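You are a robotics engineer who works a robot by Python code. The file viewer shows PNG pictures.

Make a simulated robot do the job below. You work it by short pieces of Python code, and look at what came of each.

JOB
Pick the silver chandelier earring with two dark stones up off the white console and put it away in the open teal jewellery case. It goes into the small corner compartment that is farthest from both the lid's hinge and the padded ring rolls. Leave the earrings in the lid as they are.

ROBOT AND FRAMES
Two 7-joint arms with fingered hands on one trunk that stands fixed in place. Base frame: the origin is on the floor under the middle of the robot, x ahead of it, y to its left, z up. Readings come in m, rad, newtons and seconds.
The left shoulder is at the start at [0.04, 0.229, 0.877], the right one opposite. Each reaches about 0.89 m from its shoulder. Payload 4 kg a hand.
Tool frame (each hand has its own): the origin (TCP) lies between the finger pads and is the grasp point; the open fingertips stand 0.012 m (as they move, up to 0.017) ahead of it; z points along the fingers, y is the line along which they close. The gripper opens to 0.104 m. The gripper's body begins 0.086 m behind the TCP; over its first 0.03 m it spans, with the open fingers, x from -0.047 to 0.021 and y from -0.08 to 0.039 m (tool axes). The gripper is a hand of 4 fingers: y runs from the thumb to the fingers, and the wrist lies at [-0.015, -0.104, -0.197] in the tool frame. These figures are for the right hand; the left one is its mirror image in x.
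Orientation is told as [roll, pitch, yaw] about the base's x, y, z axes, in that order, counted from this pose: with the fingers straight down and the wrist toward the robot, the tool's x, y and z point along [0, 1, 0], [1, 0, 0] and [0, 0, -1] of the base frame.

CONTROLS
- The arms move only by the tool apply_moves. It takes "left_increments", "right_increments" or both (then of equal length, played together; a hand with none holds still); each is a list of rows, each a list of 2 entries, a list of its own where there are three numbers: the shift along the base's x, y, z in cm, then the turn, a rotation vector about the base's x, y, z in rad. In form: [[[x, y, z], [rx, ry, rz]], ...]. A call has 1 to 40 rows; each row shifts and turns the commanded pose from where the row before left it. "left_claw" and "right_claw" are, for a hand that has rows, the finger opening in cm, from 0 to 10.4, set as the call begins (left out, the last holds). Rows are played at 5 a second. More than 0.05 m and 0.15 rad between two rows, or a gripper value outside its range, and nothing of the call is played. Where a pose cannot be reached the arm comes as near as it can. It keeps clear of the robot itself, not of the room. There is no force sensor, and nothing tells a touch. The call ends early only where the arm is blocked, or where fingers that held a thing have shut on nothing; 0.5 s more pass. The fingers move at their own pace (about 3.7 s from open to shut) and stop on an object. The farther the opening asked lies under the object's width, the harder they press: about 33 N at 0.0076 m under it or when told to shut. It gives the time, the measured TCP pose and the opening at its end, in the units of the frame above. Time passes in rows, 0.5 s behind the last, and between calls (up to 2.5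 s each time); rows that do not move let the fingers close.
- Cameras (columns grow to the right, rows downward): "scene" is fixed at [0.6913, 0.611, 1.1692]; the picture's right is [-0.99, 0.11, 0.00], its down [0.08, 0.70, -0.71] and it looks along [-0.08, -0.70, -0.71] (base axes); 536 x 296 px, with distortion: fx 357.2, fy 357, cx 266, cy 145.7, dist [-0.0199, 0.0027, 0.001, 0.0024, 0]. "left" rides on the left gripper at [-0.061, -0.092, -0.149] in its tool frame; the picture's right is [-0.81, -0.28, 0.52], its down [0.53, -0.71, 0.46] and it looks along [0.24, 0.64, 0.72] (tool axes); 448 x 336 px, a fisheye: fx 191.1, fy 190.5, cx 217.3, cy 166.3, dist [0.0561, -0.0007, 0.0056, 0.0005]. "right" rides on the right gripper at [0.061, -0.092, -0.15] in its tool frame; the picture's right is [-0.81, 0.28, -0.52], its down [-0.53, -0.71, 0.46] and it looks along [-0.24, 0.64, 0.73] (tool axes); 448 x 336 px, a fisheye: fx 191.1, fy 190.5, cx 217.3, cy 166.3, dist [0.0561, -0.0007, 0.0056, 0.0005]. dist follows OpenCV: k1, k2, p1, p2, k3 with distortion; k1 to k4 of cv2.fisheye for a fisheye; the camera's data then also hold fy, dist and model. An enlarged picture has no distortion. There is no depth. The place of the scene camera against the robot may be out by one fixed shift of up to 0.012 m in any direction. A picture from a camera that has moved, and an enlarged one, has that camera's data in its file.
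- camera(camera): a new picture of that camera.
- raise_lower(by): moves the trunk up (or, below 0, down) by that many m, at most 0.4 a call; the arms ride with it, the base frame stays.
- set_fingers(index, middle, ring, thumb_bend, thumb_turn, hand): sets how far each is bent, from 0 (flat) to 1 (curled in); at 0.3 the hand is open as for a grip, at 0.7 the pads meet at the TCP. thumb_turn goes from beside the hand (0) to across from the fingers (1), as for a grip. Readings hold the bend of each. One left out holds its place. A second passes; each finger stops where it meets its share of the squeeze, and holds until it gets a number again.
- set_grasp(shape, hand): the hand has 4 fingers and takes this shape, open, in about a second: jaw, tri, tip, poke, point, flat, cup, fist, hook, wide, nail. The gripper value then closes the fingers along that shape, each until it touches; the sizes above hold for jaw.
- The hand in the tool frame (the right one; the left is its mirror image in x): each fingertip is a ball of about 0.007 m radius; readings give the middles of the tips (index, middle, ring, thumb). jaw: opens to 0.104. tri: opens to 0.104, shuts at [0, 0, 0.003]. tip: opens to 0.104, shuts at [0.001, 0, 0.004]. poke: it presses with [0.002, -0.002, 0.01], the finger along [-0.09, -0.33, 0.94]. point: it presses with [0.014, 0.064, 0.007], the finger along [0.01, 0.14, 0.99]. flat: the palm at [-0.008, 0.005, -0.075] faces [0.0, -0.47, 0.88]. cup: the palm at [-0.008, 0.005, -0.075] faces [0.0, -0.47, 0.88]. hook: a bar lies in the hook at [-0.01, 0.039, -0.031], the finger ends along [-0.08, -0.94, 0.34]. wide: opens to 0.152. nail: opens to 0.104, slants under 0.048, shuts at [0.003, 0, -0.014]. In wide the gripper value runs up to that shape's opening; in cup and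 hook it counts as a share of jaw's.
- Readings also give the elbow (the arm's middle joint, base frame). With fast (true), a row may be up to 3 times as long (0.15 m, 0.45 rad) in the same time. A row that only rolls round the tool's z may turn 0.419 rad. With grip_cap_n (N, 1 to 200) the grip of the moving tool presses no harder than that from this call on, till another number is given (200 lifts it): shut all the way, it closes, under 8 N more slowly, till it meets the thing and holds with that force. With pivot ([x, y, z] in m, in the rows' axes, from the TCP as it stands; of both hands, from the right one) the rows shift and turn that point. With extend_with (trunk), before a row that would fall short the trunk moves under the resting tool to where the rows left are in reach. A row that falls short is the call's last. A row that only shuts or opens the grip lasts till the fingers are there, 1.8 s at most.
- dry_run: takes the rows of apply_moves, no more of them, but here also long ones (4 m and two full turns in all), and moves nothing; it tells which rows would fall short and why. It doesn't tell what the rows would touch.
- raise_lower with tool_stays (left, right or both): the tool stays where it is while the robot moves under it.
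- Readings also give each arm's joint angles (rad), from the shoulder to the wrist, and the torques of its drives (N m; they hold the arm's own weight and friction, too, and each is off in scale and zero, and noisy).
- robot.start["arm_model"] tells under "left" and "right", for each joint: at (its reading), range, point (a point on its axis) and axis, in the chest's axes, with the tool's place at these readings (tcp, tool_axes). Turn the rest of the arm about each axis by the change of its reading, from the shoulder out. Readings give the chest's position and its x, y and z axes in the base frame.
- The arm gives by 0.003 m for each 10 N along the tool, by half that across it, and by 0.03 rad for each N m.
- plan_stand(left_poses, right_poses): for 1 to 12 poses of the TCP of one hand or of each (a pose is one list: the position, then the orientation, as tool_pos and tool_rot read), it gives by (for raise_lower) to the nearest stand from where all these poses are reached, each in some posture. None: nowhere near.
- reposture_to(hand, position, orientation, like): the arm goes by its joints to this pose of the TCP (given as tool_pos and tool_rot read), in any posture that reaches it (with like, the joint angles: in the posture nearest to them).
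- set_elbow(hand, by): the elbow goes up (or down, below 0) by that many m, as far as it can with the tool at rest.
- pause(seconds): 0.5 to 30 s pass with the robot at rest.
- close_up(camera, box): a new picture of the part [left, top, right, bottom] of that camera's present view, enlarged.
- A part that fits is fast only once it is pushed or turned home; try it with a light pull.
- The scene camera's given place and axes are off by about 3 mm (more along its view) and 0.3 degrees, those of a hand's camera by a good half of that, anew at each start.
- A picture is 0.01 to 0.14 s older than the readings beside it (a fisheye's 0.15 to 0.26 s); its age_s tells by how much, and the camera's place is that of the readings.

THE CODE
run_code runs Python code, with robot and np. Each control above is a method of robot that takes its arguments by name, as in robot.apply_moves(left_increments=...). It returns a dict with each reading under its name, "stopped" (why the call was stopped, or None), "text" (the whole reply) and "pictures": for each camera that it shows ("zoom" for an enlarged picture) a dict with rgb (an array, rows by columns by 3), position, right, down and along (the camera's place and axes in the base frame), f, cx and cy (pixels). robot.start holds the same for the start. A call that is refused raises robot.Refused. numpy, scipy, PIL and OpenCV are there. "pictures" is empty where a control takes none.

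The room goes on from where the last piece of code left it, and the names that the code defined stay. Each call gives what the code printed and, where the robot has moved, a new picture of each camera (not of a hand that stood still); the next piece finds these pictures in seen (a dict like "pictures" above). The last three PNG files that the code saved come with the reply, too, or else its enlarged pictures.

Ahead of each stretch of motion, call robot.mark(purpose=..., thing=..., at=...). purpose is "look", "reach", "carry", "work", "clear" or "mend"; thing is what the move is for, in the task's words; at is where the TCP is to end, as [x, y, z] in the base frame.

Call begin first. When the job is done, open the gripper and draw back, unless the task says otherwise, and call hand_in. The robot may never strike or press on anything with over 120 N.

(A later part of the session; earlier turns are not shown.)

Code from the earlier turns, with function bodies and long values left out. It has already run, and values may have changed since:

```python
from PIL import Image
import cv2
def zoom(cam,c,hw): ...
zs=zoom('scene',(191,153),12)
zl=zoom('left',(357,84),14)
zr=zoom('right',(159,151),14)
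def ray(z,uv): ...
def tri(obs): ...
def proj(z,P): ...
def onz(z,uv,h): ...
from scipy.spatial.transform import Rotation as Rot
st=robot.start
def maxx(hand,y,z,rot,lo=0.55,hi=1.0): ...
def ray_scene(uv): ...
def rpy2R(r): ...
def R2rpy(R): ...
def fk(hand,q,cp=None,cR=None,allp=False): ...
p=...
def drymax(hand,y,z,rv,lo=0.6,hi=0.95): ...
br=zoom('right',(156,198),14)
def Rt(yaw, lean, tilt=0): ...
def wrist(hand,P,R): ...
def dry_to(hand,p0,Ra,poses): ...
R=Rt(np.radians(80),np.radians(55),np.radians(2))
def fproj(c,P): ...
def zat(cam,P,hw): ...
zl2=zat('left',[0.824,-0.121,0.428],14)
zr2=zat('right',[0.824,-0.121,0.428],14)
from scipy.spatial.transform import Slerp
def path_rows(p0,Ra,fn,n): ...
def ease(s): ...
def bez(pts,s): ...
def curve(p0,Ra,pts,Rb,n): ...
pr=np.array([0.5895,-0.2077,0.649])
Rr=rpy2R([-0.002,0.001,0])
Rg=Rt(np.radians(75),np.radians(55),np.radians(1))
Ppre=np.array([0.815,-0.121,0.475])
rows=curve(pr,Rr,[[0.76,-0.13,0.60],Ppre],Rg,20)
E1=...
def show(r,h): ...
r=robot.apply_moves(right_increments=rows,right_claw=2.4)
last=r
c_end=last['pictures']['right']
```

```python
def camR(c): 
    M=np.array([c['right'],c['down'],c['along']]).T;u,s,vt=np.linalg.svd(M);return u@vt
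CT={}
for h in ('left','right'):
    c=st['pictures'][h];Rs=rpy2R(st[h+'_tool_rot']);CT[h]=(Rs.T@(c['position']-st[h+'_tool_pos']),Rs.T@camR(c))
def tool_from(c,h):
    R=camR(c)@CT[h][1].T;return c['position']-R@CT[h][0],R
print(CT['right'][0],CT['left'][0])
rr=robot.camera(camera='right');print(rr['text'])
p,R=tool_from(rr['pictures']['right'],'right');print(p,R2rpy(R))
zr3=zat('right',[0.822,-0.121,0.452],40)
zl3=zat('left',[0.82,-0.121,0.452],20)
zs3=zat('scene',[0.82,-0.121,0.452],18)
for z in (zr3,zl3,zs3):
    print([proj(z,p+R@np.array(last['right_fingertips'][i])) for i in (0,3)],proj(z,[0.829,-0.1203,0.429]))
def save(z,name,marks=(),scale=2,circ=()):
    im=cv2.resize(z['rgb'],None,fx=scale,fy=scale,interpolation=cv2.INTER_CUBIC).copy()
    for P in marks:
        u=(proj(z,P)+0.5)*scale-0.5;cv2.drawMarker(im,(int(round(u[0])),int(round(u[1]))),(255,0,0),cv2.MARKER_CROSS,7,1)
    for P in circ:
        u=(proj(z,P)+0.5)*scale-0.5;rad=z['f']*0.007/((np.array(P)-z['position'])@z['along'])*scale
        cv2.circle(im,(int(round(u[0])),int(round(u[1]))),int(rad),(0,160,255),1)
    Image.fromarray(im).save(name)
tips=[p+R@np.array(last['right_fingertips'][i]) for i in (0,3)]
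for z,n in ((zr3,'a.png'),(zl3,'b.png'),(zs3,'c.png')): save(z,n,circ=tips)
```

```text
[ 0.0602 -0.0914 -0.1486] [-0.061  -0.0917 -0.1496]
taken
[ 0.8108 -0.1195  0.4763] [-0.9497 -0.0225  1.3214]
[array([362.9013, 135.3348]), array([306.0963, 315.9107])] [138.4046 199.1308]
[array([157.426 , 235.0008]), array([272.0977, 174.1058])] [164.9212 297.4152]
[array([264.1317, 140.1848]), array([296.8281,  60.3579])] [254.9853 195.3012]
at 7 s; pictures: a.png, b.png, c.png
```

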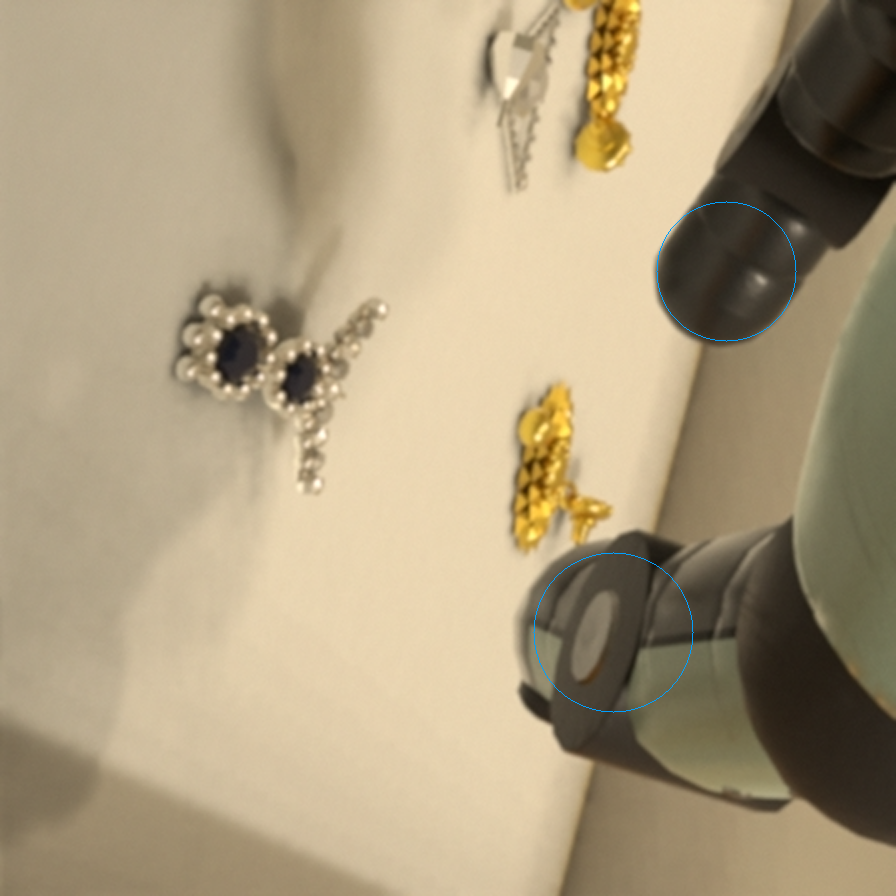

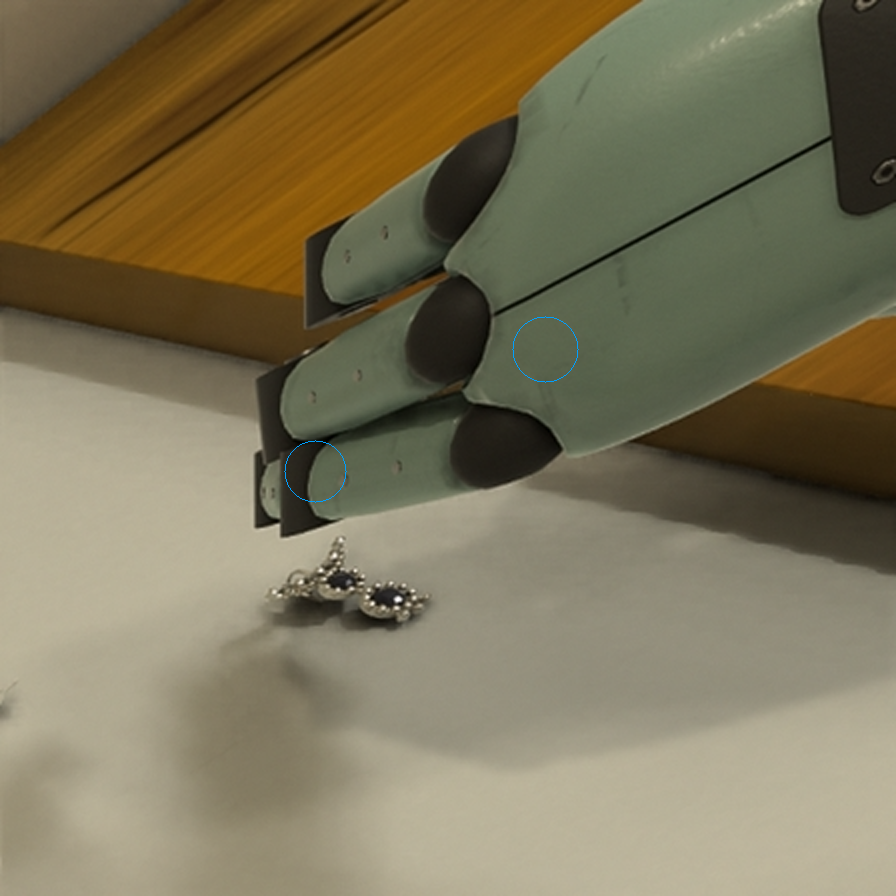

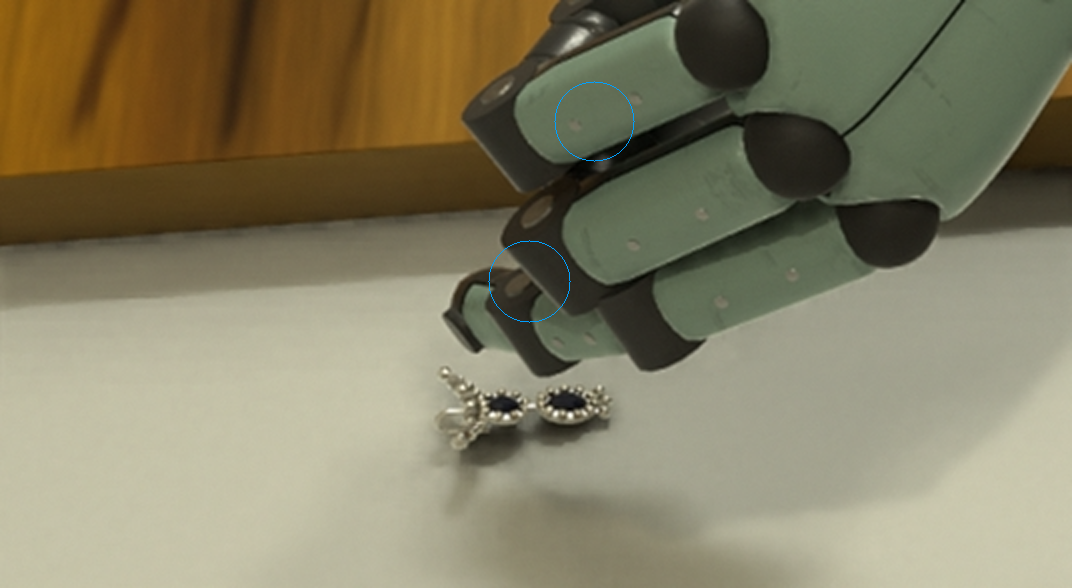

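```python
E3={'big':(118.8,176.3),'small':(149.8,188.8),'w-':(154.8,242.3),'w+':(188.3,154.3),'tip':(95.8,167.8)}
for k in E3:
    v=E1[k]
    print(k,*tri([(zr,v[2]),(zr2,v[4]),(zr3,E3[k])]),'|',*tri([(zr2,v[4]),(zr3,E3[k])]),'|',*tri([(zl2,v[3]),(zr3,E3[k])]),'|',*tri([(zl,v[1]),(zr3,E3[k])]))
print(robot.dry_run(right_increments=[[[0,0,0],[0,0,0]]])['text'])
print([Ppre+Rg@np.array(last['right_fingertips'][i]) for i in (0,3)])
print(tips)
# FK with the base tilt folded in
T=Rot.from_euler('y',0.0127).as_matrix()
def fk2(r,h):
    p,R,P=fk(h,r[h+'_joint angles'],np.array(r['chest position']),np.array(r['chest axes']).T,True);return T@p,T@R,[T@a for a in P]
for r_ in (st,last):
  for h in ('left','right'):
    a,b,_=fk2(r_,h);print(h,a,R2rpy(b),r_[h+'_tool_pos'],r_[h+'_tool_rot'])
zb3=zat('right',[0.69,-0.176,0.432],25)
```

```text
big [ 0.8137 -0.1214  0.4304] [0.0004 0.0003 0.0007] | [ 0.8139 -0.1212  0.4303] [0.0005 0.0005] | [ 0.8151 -0.1208  0.4305] [0.001 0.001] | [ 0.8159 -0.1205  0.4298] [0.0007 0.0007]
small [ 0.8246 -0.1197  0.4328] [0.0004 0.0004 0.0008] | [ 0.8247 -0.1195  0.4327] [0.0006 0.0006] | [ 0.8258 -0.119   0.4329] [0.0009 0.0009] | [ 0.8262 -0.1187  0.4322] [0.0004 0.0004]
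w- [ 0.8352 -0.128   0.4335] [0.0005 0.0006 0.001 ] | [ 0.8355 -0.1277  0.4332] [0.0008 0.0008] | [ 0.836  -0.1272  0.4337] [0.0009 0.0009] | [ 0.837  -0.1269  0.4328] [0.0005 0.0005]
w+ [ 0.8308 -0.1093  0.4361] [0.0008 0.0004 0.0011] | [ 0.831  -0.1088  0.4359] [0.0007 0.0007] | [ 0.8319 -0.1082  0.436 ] [0.0008 0.0008] | [ 0.8323 -0.1079  0.4354] [0.0004 0.0004]
tip [ 0.8067 -0.1228  0.4287] [0.0005 0.0004 0.0009] | [ 0.8062 -0.1226  0.4288] [0.0006 0.0006] | [ 0.808  -0.1219  0.4285] [0.0008 0.0008] | [ 0.8085 -0.1217  0.428 ] [0.0006 0.0006]
every row is in reach
right fingertips at the last pose, as now bent (base frame): [[0.822, -0.104, 0.474], [0.781, -0.117, 0.51], [0.782, -0.121, 0.528], [0.811, -0.141, 0.474]]
[array([ 0.823 , -0.103 ,  0.4729]), array([ 0.8126, -0.1411,  0.4732])]
[array([ 0.8185, -0.1014,  0.4743]), array([ 0.8087, -0.1397,  0.4744])]
left [0.5296 0.3308 0.7541] [ 0.0024  0.0022 -0.001 ] [0.5306, 0.33, 0.7542] [0.0, 0.001, -0.001]
right [ 0.5887 -0.2084  0.7315] [-0.0005 -0.0007  0.0006] [0.5893, -0.2076, 0.731] [-0.002, 0.0, 0.0]
left [0.5308 0.3305 0.6725] [ 0.001   0.001  -0.0005] [0.5321, 0.3312, 0.6726] [0.0, 0.001, -0.001]
right [ 0.8117 -0.1195  0.4761] [-0.9488 -0.0215  1.3218] [0.812, -0.1204, 0.478] [-0.948, -0.02, 1.32]
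at 7 s; pictures: scene, 567_zoom.png
```

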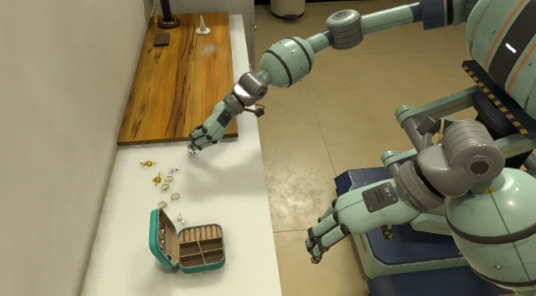

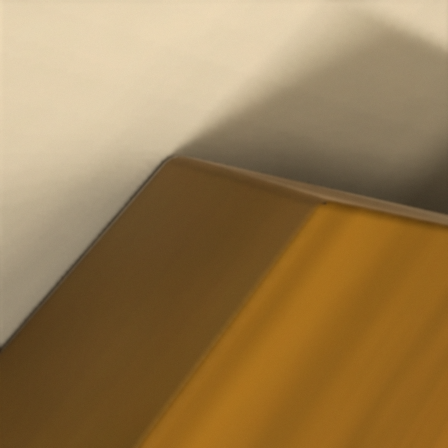

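```python
print(tri([(br,(201,244)),(zb3,(168,157))]),tri([(br,(218,225)),(zb3,(322,203))]))
cmdR={'right':Rg.copy()};cmdP={'right':np.array([0.814,-0.1213,0.476])}
pnow=np.array([0.8112,-0.1197,0.4765])
Rg2=Rt(np.radians(81),np.radians(56),np.radians(-1))
PIN=np.array([0.0003,0,0.0038])
G=np.array([0.8222,-0.1193,0.4385])
Pt=G-Rg2@PIN
rows=curve(pnow,Rg,[[Pt[0],Pt[1],0.462],Pt],Rg2,8)
d=robot.dry_run(right_increments=rows+[[[0.2,0,-0.5],[0,0,0]]]);print(d['text'])
assert 'every row' in d['text']
r=robot.apply_moves(right_increments=rows,right_claw=2.8);last=r;show(r,'right')
cmdP['right']+=Pt-pnow;cmdR['right']=Rg2
print('target',Pt,'cmd',cmdP['right'],R2rpy(Rg2));a,b,_=fk2(r,'right');print(a,R2rpy(b))
zr4=zat('right',[0.822,-0.12,0.434],32);zl4=zat('left',[0.815,-0.115,0.44],20);zs4=zat('scene',[0.815,-0.115,0.44],18)
p,R=tool_from(zr4,'right');print(p,R2rpy(R))
tips=[p+R@np.array(last['right_fingertips'][i]) for i in (0,3)];print(tips)
EP={k:tri([(zr2,E1[k][4]),(zr3,E3[k])])[0] for k in E3}
for z,n in ((zr4,'a.png'),(zl4,'b.png'),(zs4,'c.png')): save(z,n,marks=EP.values(),circ=tips)
```

```text
(array([ 0.6937, -0.1754,  0.4123]), array([0.0005, 0.0005])) (array([ 0.6898, -0.1751,  0.438 ]), array([0.0004, 0.0004]))
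every row is in reach
right fingertips at the last pose, as now bent (base frame): [[0.83, -0.102, 0.433], [0.79, -0.119, 0.469], [0.792, -0.122, 0.487], [0.823, -0.141, 0.434]]
time_s 10.2
stopped None
right_tool_pos [0.8223, -0.122, 0.4409]
right_tool_rot [-0.97, 0.01, 1.421]
right_opening 0.0268
right_bend [0.59, 0.93, 0.95, 0.6, 1.0]
right_fingertips [[0.0005, 0.0211, 0.0046], [-0.008, -0.0036, -0.0475], [-0.0243, -0.0065, -0.0554], [0.0005, -0.0223, 0.0034]]
right_joint angles [1.131, 0.243, -1.255, 0.63, 1.834, -0.309, -1.948]
right_joint torques [22.75, 1.09, 5.34, 2.73, 0.4, 0.32, 0.2]
right_elbow [0.357, -0.2817, 0.6577]
trunk travel left (down, up) [0.0, 0.507]
chest position [0.0119, 0.0002, 0.795]
chest axes [[0.9999, 0.0, -0.0136], [0.0, 1.0, 0.0001], [0.0136, -0.0001, 0.9999]]
target [ 0.8193 -0.1188  0.4409] cmd [ 0.8221 -0.1204  0.4404] [-0.9774  0.0175  1.4137]
[ 0.8227 -0.1215  0.4425] [-0.9726  0.0095  1.4197]
[ 0.8212 -0.1227  0.4424] [-0.9698  0.01    1.4202]
[array([ 0.8278, -0.1024,  0.4392]), array([ 0.8204, -0.1451,  0.4403])]
at 10 s; pictures: scene, right, a.png, b.png, c.png
```

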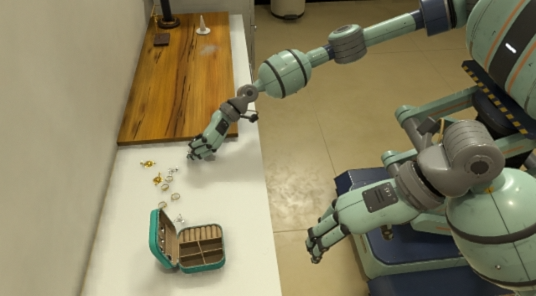

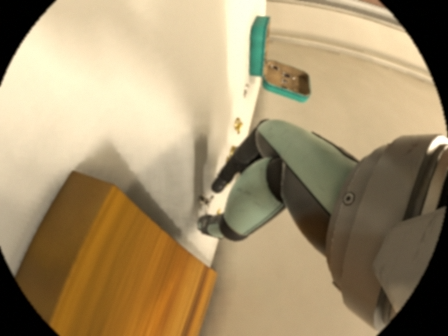

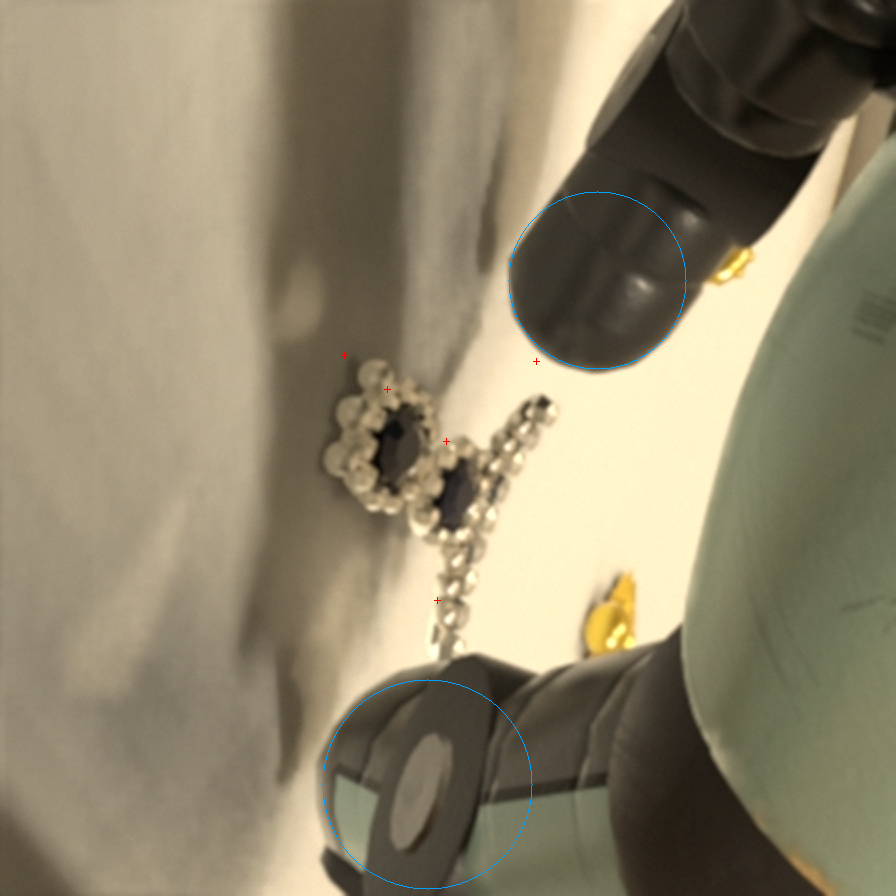

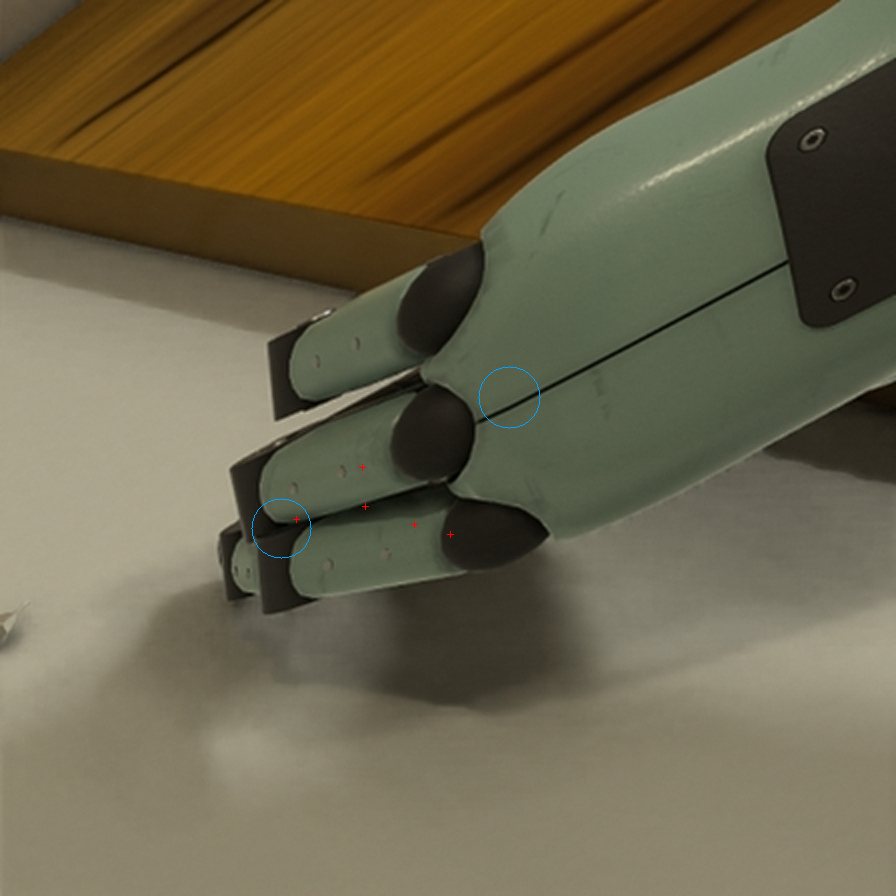

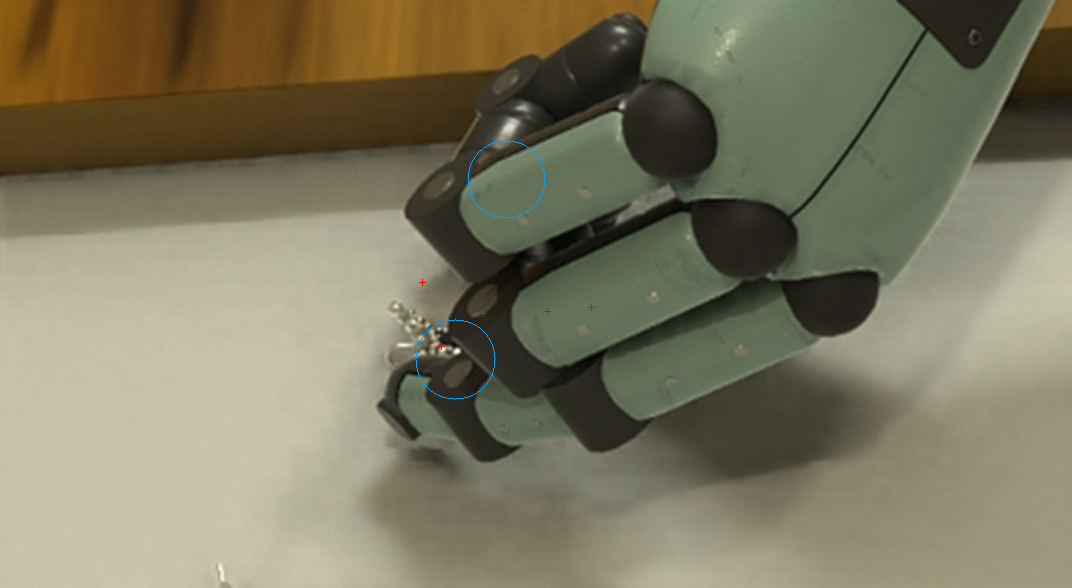

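```python
from scipy.optimize import least_squares
def s2(u,v): return ((u+0.5)/2-0.5,(v+0.5)/2-0.5)
E4={'big':s2(397,446),'small':s2(456,492),'w+':s2(541,409),'tip':s2(352,413)}
print('wing tip in scene, then/now',onz(zs,E1['w-'][0],0.43),onz(zs4,s2(395,306),0.43))
def shift_fit(z,obs,pts,prior=(0,0,0),w=1000):
    def f(d):
        z2=dict(z);z2['position']=z['position']+d
        return np.concatenate([proj(z2,pts[k])-obs[k] for k in obs]+[w*(d-np.array(prior))*0.3])
    s=least_squares(f,np.zeros(3));return s.x,s.fun
d,res=shift_fit(zr4,E4,EP,prior=(-0.001,0.0034,0));print(d,res)
print([t+d for t in tips]);print(EP)
zr5=zat('right',[0.822,-0.124,0.434],32)
zs5=zat('scene',[0.828,-0.105,0.432],10)
print(tool_from(zr5,'right')[0])
save(zr5,'a.png');save(zs5,'b.png')
```

```text
wing tip in scene, then/now [ 0.8405 -0.1251  0.43  ] [ 0.8407 -0.1255  0.43  ]
[-0.0035  0.0024 -0.001 ] [-0.7126 -0.8427 -0.9797  0.2718  1.2019  1.1509  0.5215 -0.4475 -0.738
 -0.2856 -0.2913]
[array([ 0.8244, -0.0999,  0.4382]), array([ 0.8169, -0.1427,  0.4393])]
{'big': array([ 0.8139, -0.1212,  0.4303]), 'small': array([ 0.8247, -0.1195,  0.4327]), 'w-': array([ 0.8355, -0.1277,  0.4332]), 'w+': array([ 0.831 , -0.1088,  0.4359]), 'tip': array([ 0.8062, -0.1226,  0.4288])}
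[ 0.8212 -0.1227  0.4424]
at 10 s; pictures: a.png, b.png
```

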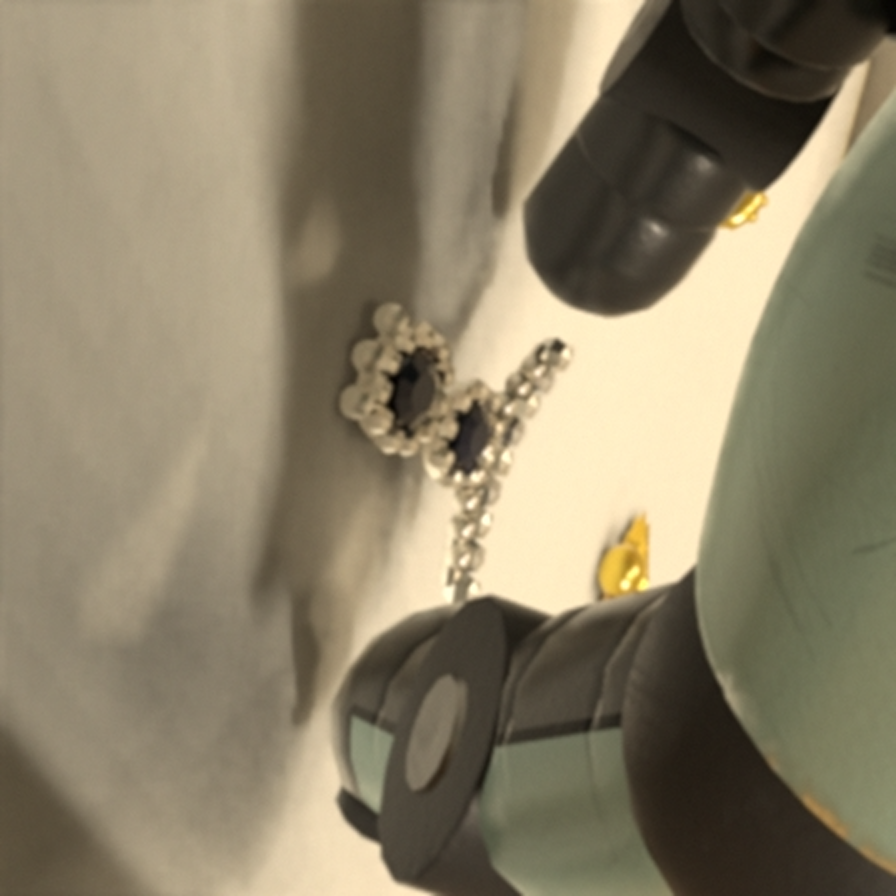

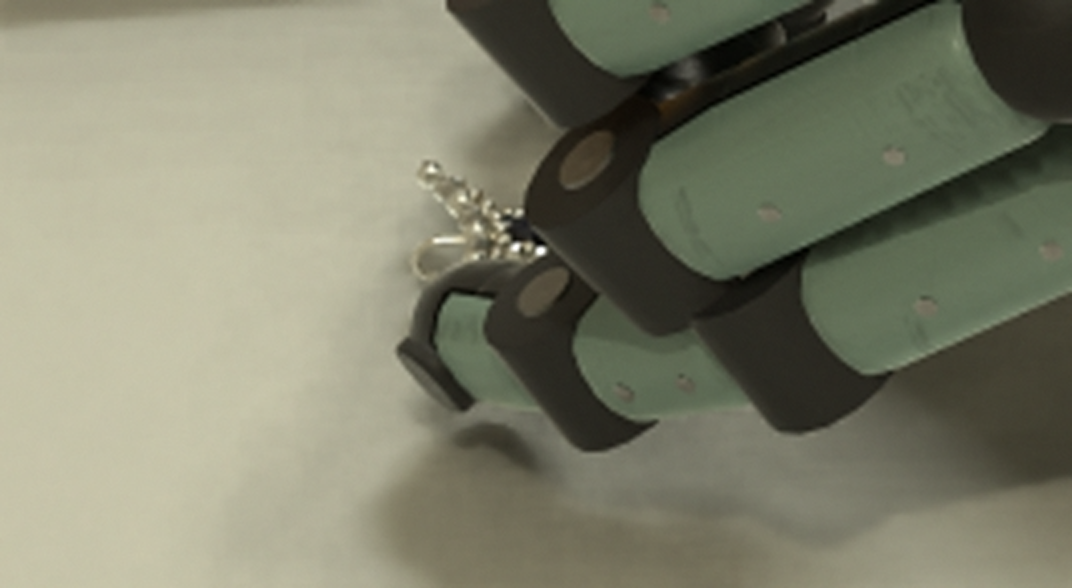

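```python
dv=np.array([0.0,0.10,-0.38])
r=robot.apply_moves(right_increments=[[list(dv*0.6),[0,0,0]],[list(dv*0.4),[0,0,0]]]);last=r;show(r,'right')
cmdP['right']+=dv/100
a,b,_=fk2(r,'right');print(a,R2rpy(b),cmdP['right'])
zr6=zat('right',[0.822,-0.122,0.434],32);zs6=zat('scene',[0.828,-0.105,0.432],10)
p,R=tool_from(zr6,'right');print(p,R2rpy(R))
tips=[p+R@np.array(last['right_fingertips'][i]) for i in (0,3)];print(tips)
save(zr6,'a.png',marks=EP.values(),circ=tips);save(zs6,'b.png')
```

```text
time_s 11.1
stopped None
right_tool_pos [0.8233, -0.1206, 0.4363]
right_tool_rot [-0.97, 0.01, 1.421]
right_opening 0.0267
right_bend [0.59, 0.93, 0.95, 0.6, 1.0]
right_fingertips [[0.0005, 0.0211, 0.0046], [-0.008, -0.0036, -0.0475], [-0.0243, -0.0065, -0.0554], [0.0005, -0.0223, 0.0034]]
right_joint angles [1.122, 0.232, -1.239, 0.614, 1.841, -0.312, -1.976]
right_joint torques [21.82, 1.25, 4.96, 2.69, 0.45, 0.29, 0.21]
right_elbow [0.3539, -0.2794, 0.6539]
trunk travel left (down, up) [0.0, 0.507]
chest position [0.0119, 0.0003, 0.795]
chest axes [[0.9999, 0.0, -0.0137], [0.0, 1.0, 0.0], [0.0137, 0.0, 0.9999]]
[ 0.8218 -0.1198  0.4376] [-0.9716  0.0114  1.4216] [ 0.8221 -0.1194  0.4366]
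[ 0.8215 -0.1205  0.4388] [-0.973   0.0105  1.421 ]
[array([ 0.8281, -0.1002,  0.4355]), array([ 0.8206, -0.1429,  0.4367])]
at 11 s; pictures: scene, right, a.png, b.png
```

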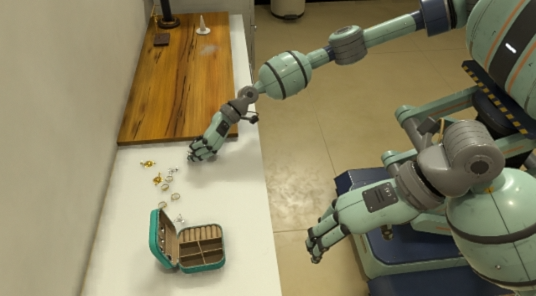

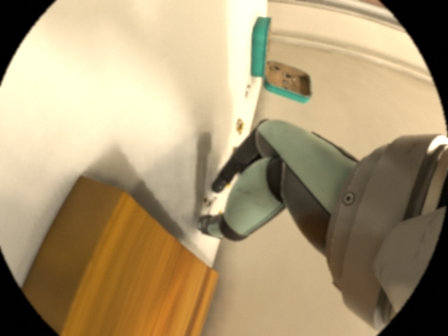

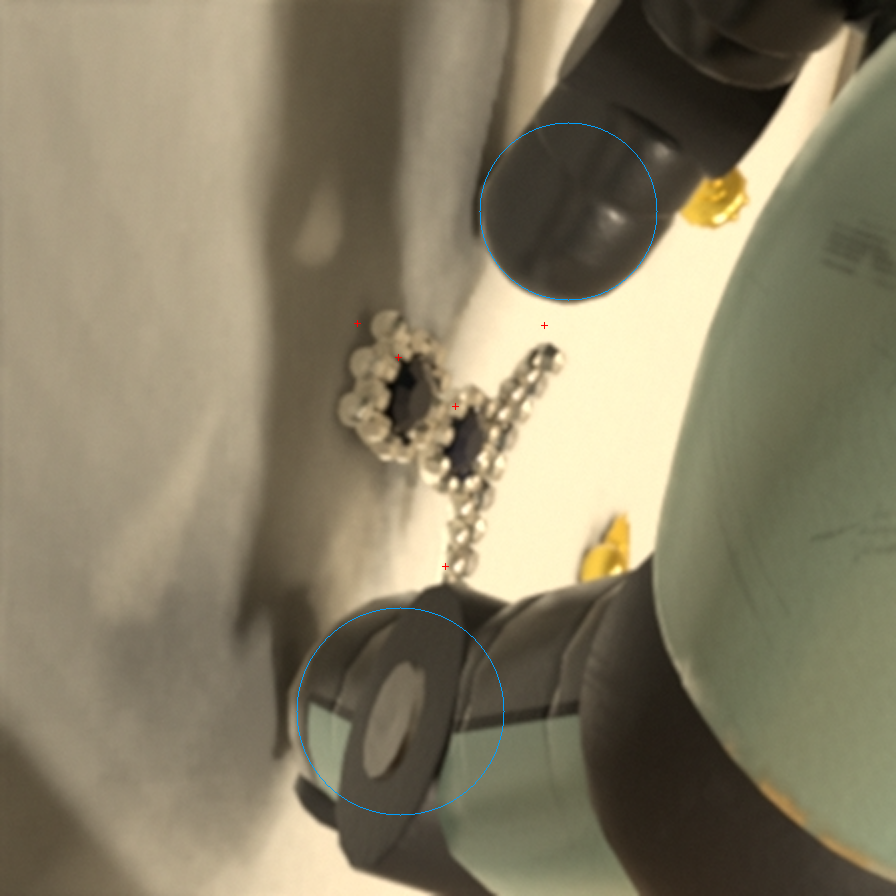

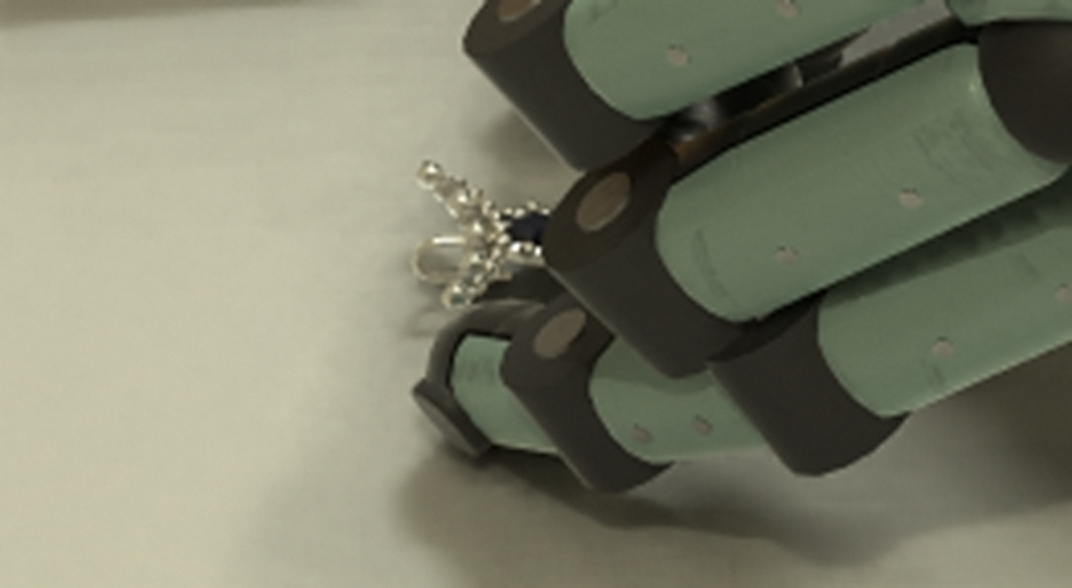

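```python
Z=[[0,0,0],[0,0,0]]
r=robot.apply_moves(right_increments=[[[-0.08,0,0],[0,0,0]]]+[Z]*7,right_claw=0,grip_cap_n=5);last=r;show(r,'right')
cmdP['right']+=[-0.0008,0,0]
zr7=zat('right',[0.822,-0.122,0.434],32);zs7=zat('scene',[0.828,-0.105,0.432],10)
p,R=tool_from(zr7,'right');print(p,R2rpy(R))
tips=[p+R@np.array(last['right_fingertips'][i]) for i in (0,3)];print(tips)
save(zr7,'a.png',circ=tips);save(zs7,'b.png')
```

```text
time_s 13.8
stopped None
right_tool_pos [0.8221, -0.1199, 0.4388]
right_tool_rot [-0.973, 0.011, 1.422]
right_opening 0.0003
right_bend [0.7, 0.99, 1.0, 0.71, 1.0]
right_fingertips [[0.0019, 0.0043, 0.0039], [-0.0091, -0.002, -0.0557], [-0.0242, -0.0045, -0.0637], [0.0003, -0.0068, 0.0028]]
right_joint angles [1.122, 0.241, -1.251, 0.63, 1.831, -0.304, -1.951]
right_joint torques [19.9, 1.9, 4.34, 1.6, 0.27, 0.06, 0.27]
right_elbow [0.3545, -0.2821, 0.6591]
trunk travel left (down, up) [0.0, 0.507]
chest position [0.0115, 0.0004, 0.795]
chest axes [[0.9999, 0.0, -0.0131], [0.0, 1.0, -0.0001], [0.0131, 0.0001, 0.9999]]
[ 0.8201 -0.1197  0.4391] [-0.973   0.0096  1.4219]
[array([ 0.8229, -0.1158,  0.4353]), array([ 0.8212, -0.1267,  0.4374])]
at 14 s; pictures: scene, right, a.png, b.png
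```

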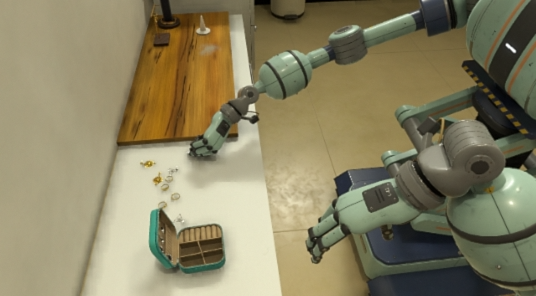

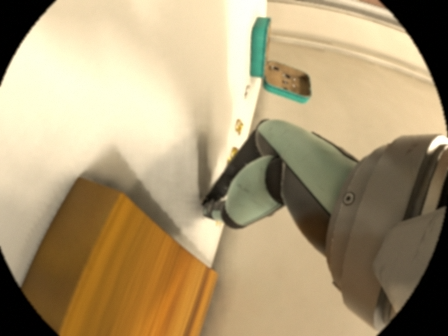

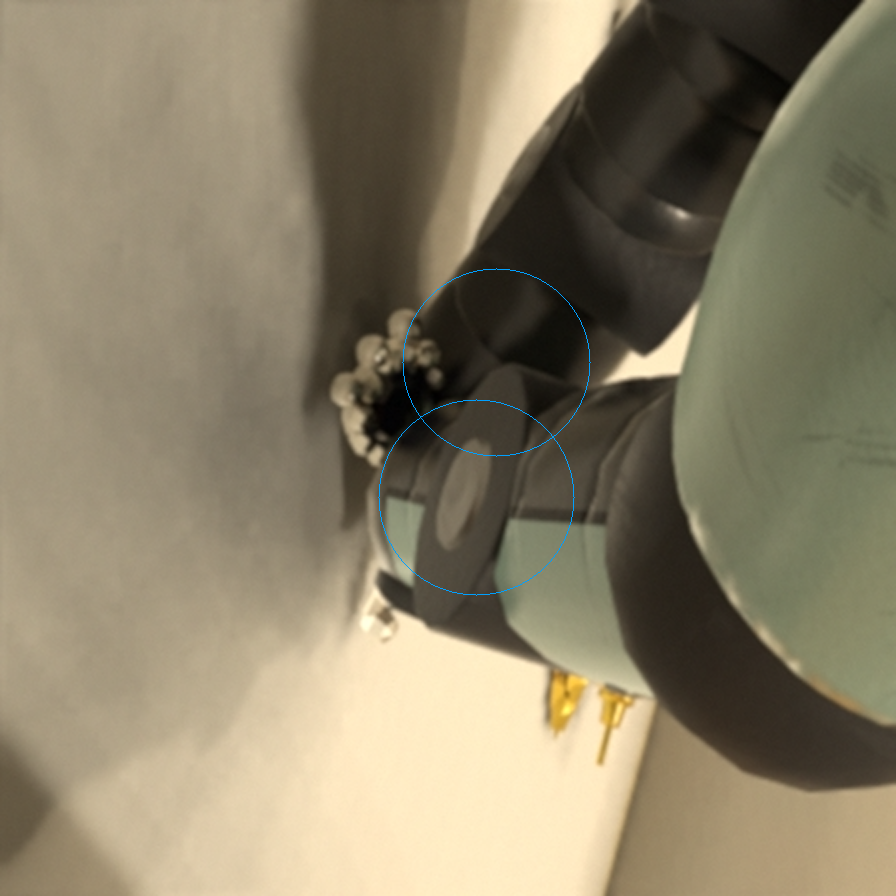

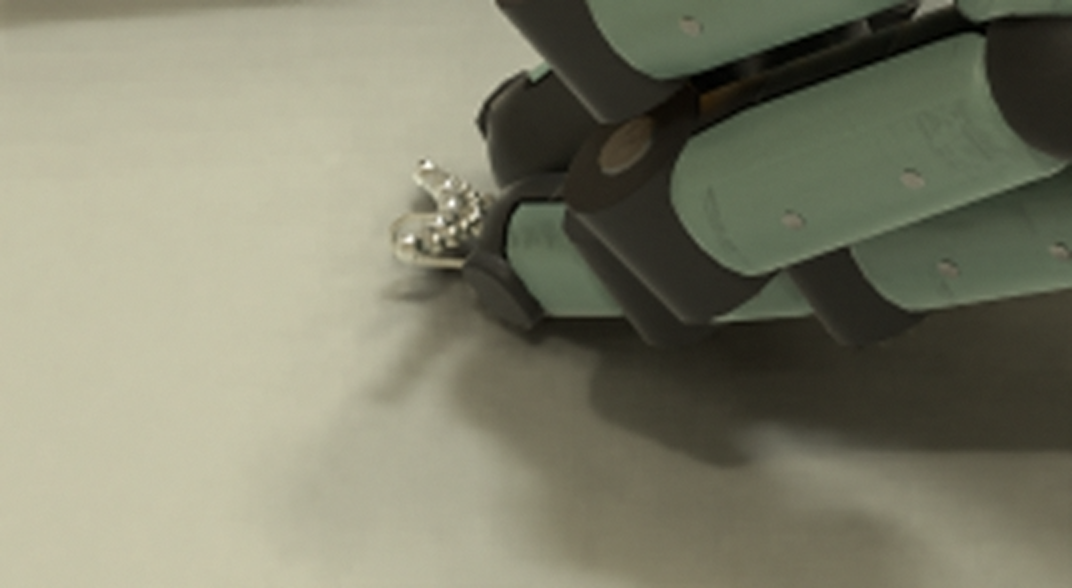

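```python
robot.mark(purpose='carry',thing='silver chandelier earring with two dark stones',at=[0.70,0.04,0.44])
r=robot.apply_moves(right_increments=[[[-0.1,0,0.5],[0,0,0]],[[-0.2,0,0.7],[0,0,0]]]);last=r;show(r,'right')
cmdP['right']+=[-0.003,0,0.012]
zr8=zat('right',[0.82,-0.122,0.44],32);zs8=zat('scene',[0.825,-0.112,0.436],10);zl8=zat('left',[0.82,-0.12,0.436],14)
p,R=tool_from(zr8,'right');print(p,R2rpy(R))
tips=[p+R@np.array(last['right_fingertips'][i]) for i in (0,3)];print(tips)
save(zr8,'a.png',circ=tips);save(zs8,'b.png');save(zl8,'c.png')
```

```text
time_s 15.4
stopped None
right_tool_pos [0.818, -0.1204, 0.4488]
right_tool_rot [-0.971, 0.01, 1.42]
right_opening 0.0003
right_bend [0.7, 0.98, 1.0, 0.69, 1.0]
right_fingertips [[0.0027, 0.0022, 0.0043], [-0.0088, -0.0045, -0.055], [-0.0245, -0.0055, -0.0615], [0.0, -0.0082, 0.0027]]
right_joint angles [1.152, 0.288, -1.337, 0.719, 1.763, -0.278, -1.791]
right_joint torques [22.24, 1.05, 5.94, 2.08, 0.32, 0.49, 0.22]
right_elbow [0.3541, -0.2999, 0.6644]
trunk travel left (down, up) [0.0, 0.507]
chest position [0.0119, 0.0003, 0.795]
chest axes [[0.9999, 0.0, -0.0137], [0.0, 1.0, 0.0], [0.0137, 0.0, 0.9999]]
[ 0.8155 -0.1207  0.4488] [-0.9719  0.0103  1.4206]
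[array([ 0.8178, -0.1189,  0.4441]), array([ 0.8164, -0.1292,  0.4474])]
at 18 s; pictures: scene, right, a.png, b.png, c.png
```

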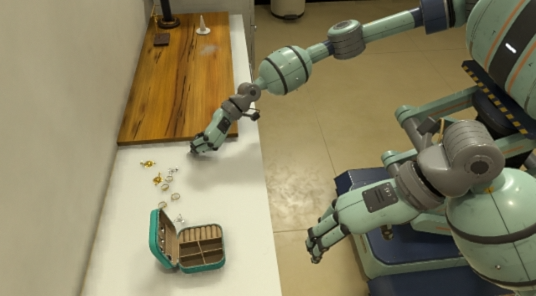

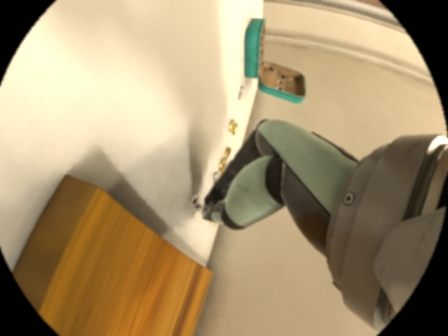

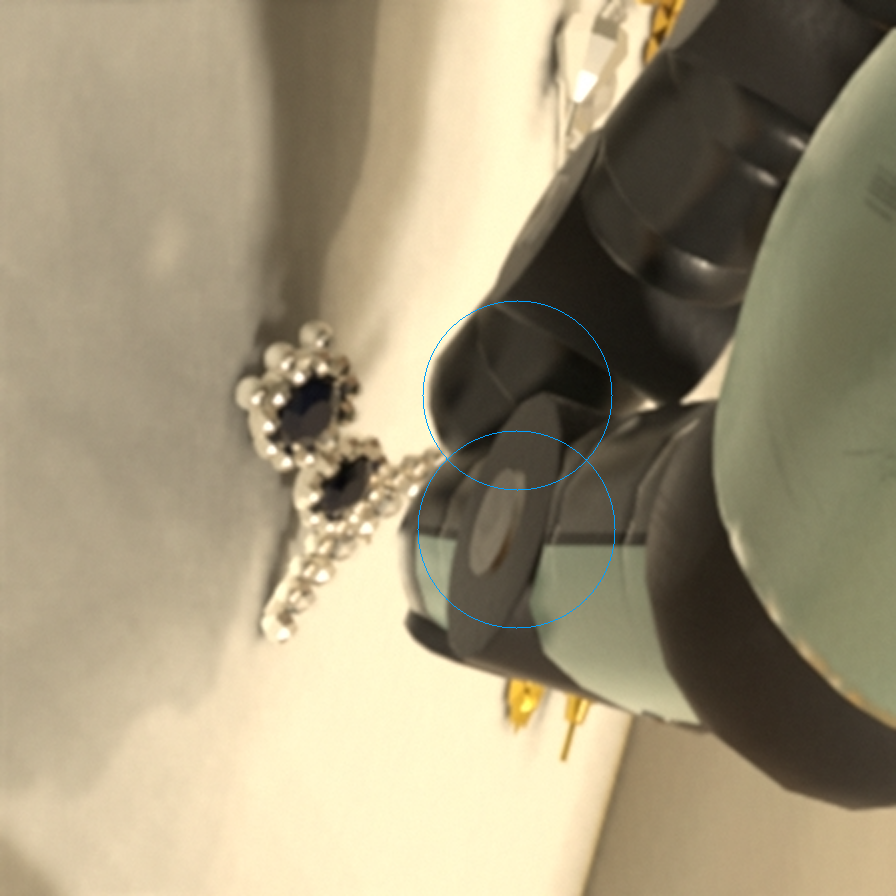

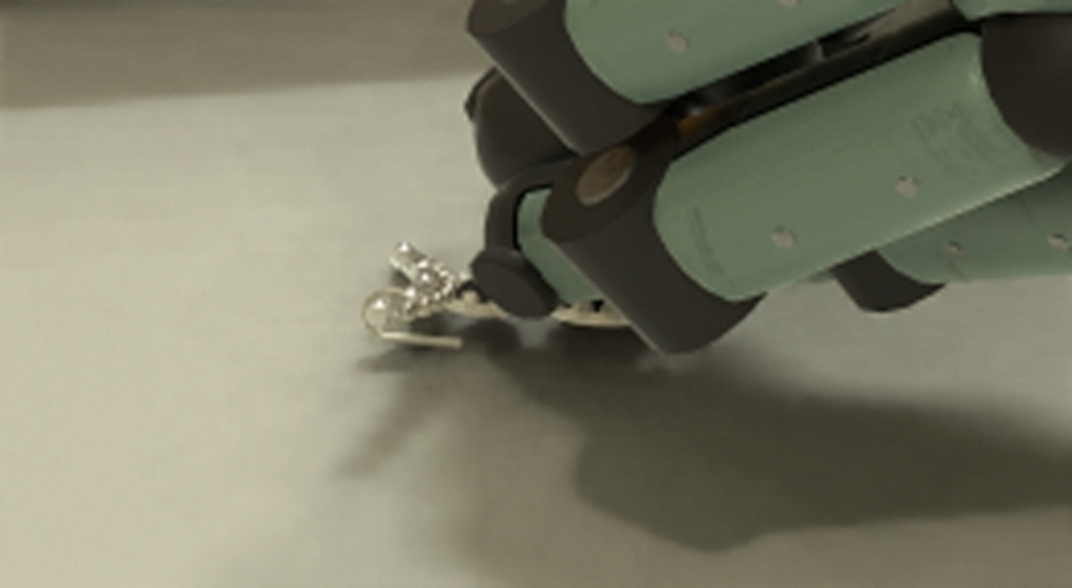

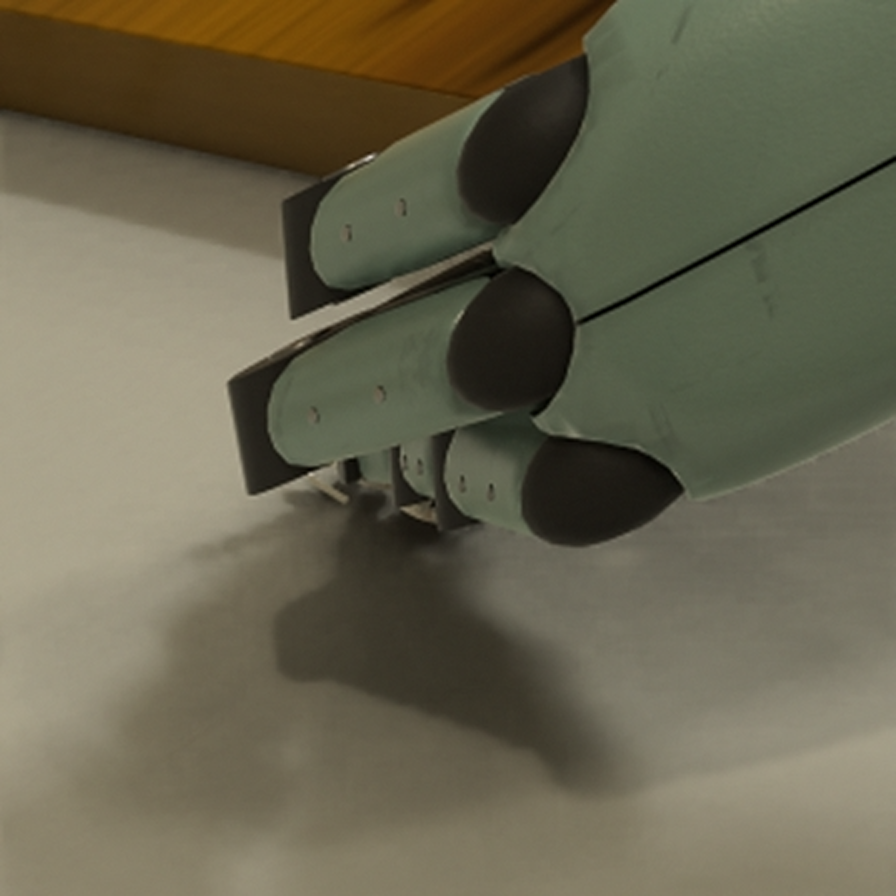

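```python
# scene camera shift that makes it agree with the right camera's measurement of the earring
dS,res=shift_fit(zs,{k:E1[k][0] for k in E1},EP,w=100);print('scene shift',dS,res)
def sh(z,d):
    z2=dict(z);z2['position']=z['position']+d;return z2
ks=list(EP);M0={k:EP[k]-EP['small'] for k in ks}
obsR={'big':s2(308,408),'small':s2(343,484),'w-':s2(279,626),'tip':s2(280,358)}
obsS={'w-':s2(402,253),'w+':s2(381,305)}
def f(x):
    Rm=Rot.from_rotvec(x[3:6]).as_matrix();P={k:x[:3]+Rm@M0[k] for k in ks}
    return np.concatenate([proj(sh(zr8,x[6:9]),P[k])-obsR[k] for k in obsR]+[proj(sh(zs8,dS),P[k])-obsS[k] for k in obsS]+[500*(x[6:9]-[-0.001,0.002,0]),[2000*(P['w-'][2]-0.4284)]])
s=least_squares(f,np.r_[EP['small'],0.5,0,0,0,0,0]);print(s.x,s.fun)
Rm=Rot.from_rotvec(s.x[3:6]).as_matrix();EP2={k:s.x[:3]+Rm@M0[k] for k in ks}
for k in ks: print(k,EP2[k])
v=EP2['small']-EP2['tip'];print('azimuth',np.degrees(np.arctan2(v[1],v[0])))
print('closed-state tips by scene',onz(sh(zs7,dS),s2(548,243),0.435),onz(sh(zs7,dS),s2(558,138),0.436))
print('open-state index by scene',onz(sh(zs6,dS),s2(497,372),0.4347))
for yaw in (81,78,75):
  for lean in (54,56):
    R=Rt(np.radians(yaw),np.radians(lean),np.radians(1))
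    print(yaw,lean,[ 'every' in dry_to('right',cmdP['right'],cmdR['right'],[([x,-0.1194,0.4366],R)])['text'] for x in (0.827,0.829,0.831,0.833,0.835,0.837)])
```

```text
scene shift [-0.0054 -0.0033  0.003 ] [ 0.4286  1.9173  0.065   0.4743 -2.2495  1.3597  1.6619 -1.8694  0.0704
 -1.8626 -0.1634 -0.0994  0.0887]
[ 0.827  -0.1245  0.4323  0.382   0.1052 -0.1761 -0.0017  0.0003  0.0014] [ 0.0332  0.439   1.1416  0.0102 -1.0547  0.213  -0.0988 -0.5838 -0.8627
 -0.3044  0.8228  0.4102 -0.3409 -0.8368  0.7164  0.0097]
big [ 0.8159 -0.1235  0.4309]
small [ 0.827  -0.1245  0.4323]
w- [ 0.8361 -0.1338  0.4284]
w+ [ 0.8355 -0.1169  0.4382]
tip [ 0.8081 -0.1232  0.4301]
azimuth -4.060257506868868
closed-state tips by scene [ 0.8229 -0.1154  0.435 ] [ 0.8223 -0.1288  0.436 ]
open-state index by scene [ 0.8271 -0.0989  0.4347]
81 54 [True, True, False, False, False, False]
81 56 [True, True, True, False, False, False]
78 54 [True, True, True, True, False, False]
78 56 [True, True, True, True, True, False]
75 54 [True, True, True, True, True, True]
75 56 [True, True, True, True, True, True]
at 18 s; pictures: scene
```

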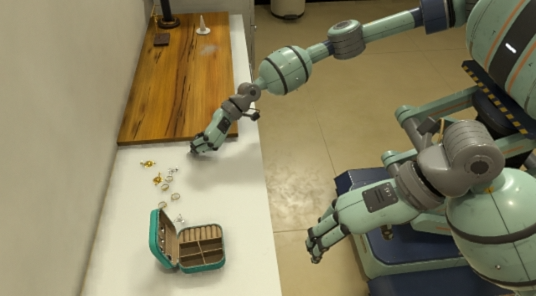

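```python
robot.mark(purpose='mend',thing='silver chandelier earring with two dark stones',at=[0.828,-0.121,0.437])
def go(hand,pts,Rb,n,claw=None,pre=(),post=(),**kw):
    global last
    rows=list(pre)+curve(cmdP[hand],cmdR[hand],pts,Rb,n)+list(post)
    d=robot.dry_run(**{hand+'_increments':rows})
    assert 'every row' in d['text'],d['text']
    a={hand+'_increments':rows,**kw}
    if claw is not None: a[hand+'_claw']=claw
    r=robot.apply_moves(**a);last=r
    cmdP[hand]=np.array(pts[-1],float);cmdR[hand]=Rb
    show(r,hand);p,R,_=fk2(r,hand);print('fk',p,R2rpy(R),'cmd',cmdP[hand],R2rpy(Rb))
    return r
Rg3=Rt(np.radians(77),np.radians(55),np.radians(0.5))
go('right',[[0.822,-0.120,0.448],[0.828,-0.1207,0.444],[0.828,-0.1207,0.4364]],Rg3,6,claw=2.2)
def look(P,hand='right',hw=32):
    za=zat(hand,P,hw);zb=zat('scene',np.array(P)+[0.005,0.006,-0.003],10)
    p,R=tool_from(za,hand);print('cam tool',p,R2rpy(R))
    tips=[p+R@np.array(last[hand+'_fingertips'][i]) for i in (0,3)];print('tips',tips)
    save(za,'a.png',circ=tips);save(zb,'b.png');return za,zb
zr9,zs9=look([0.828,-0.123,0.434])
```

```text
time_s 19.4
stopped None
right_tool_pos [0.8295, -0.1205, 0.4379]
right_tool_rot [-0.953, -0.014, 1.361]
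right_opening 0.0249
right_bend [0.59, 0.93, 0.95, 0.6, 1.0]
right_fingertips [[-0.0002, 0.0193, 0.0042], [-0.009, -0.0044, -0.0474], [-0.0253, -0.0068, -0.0548], [-0.0011, -0.0205, 0.0034]]
right_joint angles [1.131, 0.19, -1.236, 0.548, 1.822, -0.284, -1.915]
right_joint torques [21.6, 1.17, 3.76, 2.47, 0.23, 0.22, 0.29]
right_elbow [0.3555, -0.2686, 0.6579]
trunk travel left (down, up) [0.0, 0.507]
chest position [0.0117, 0.0003, 0.7951]
chest axes [[0.9999, 0.0, -0.0134], [0.0, 1.0, 0.0], [0.0134, 0.0, 0.9999]]
fk [ 0.8285 -0.1188  0.4366] [-0.9543 -0.0155  1.3595] cmd [ 0.828  -0.1207  0.4364] [-0.9599 -0.0087  1.3439]
cam tool [ 0.8265 -0.1196  0.4359] [-0.9548 -0.0154  1.3607]
tips [array([ 0.834 , -0.1015,  0.4339]), array([ 0.8256, -0.1404,  0.4345])]
at 19 s; pictures: scene, right, a.png, b.png
```

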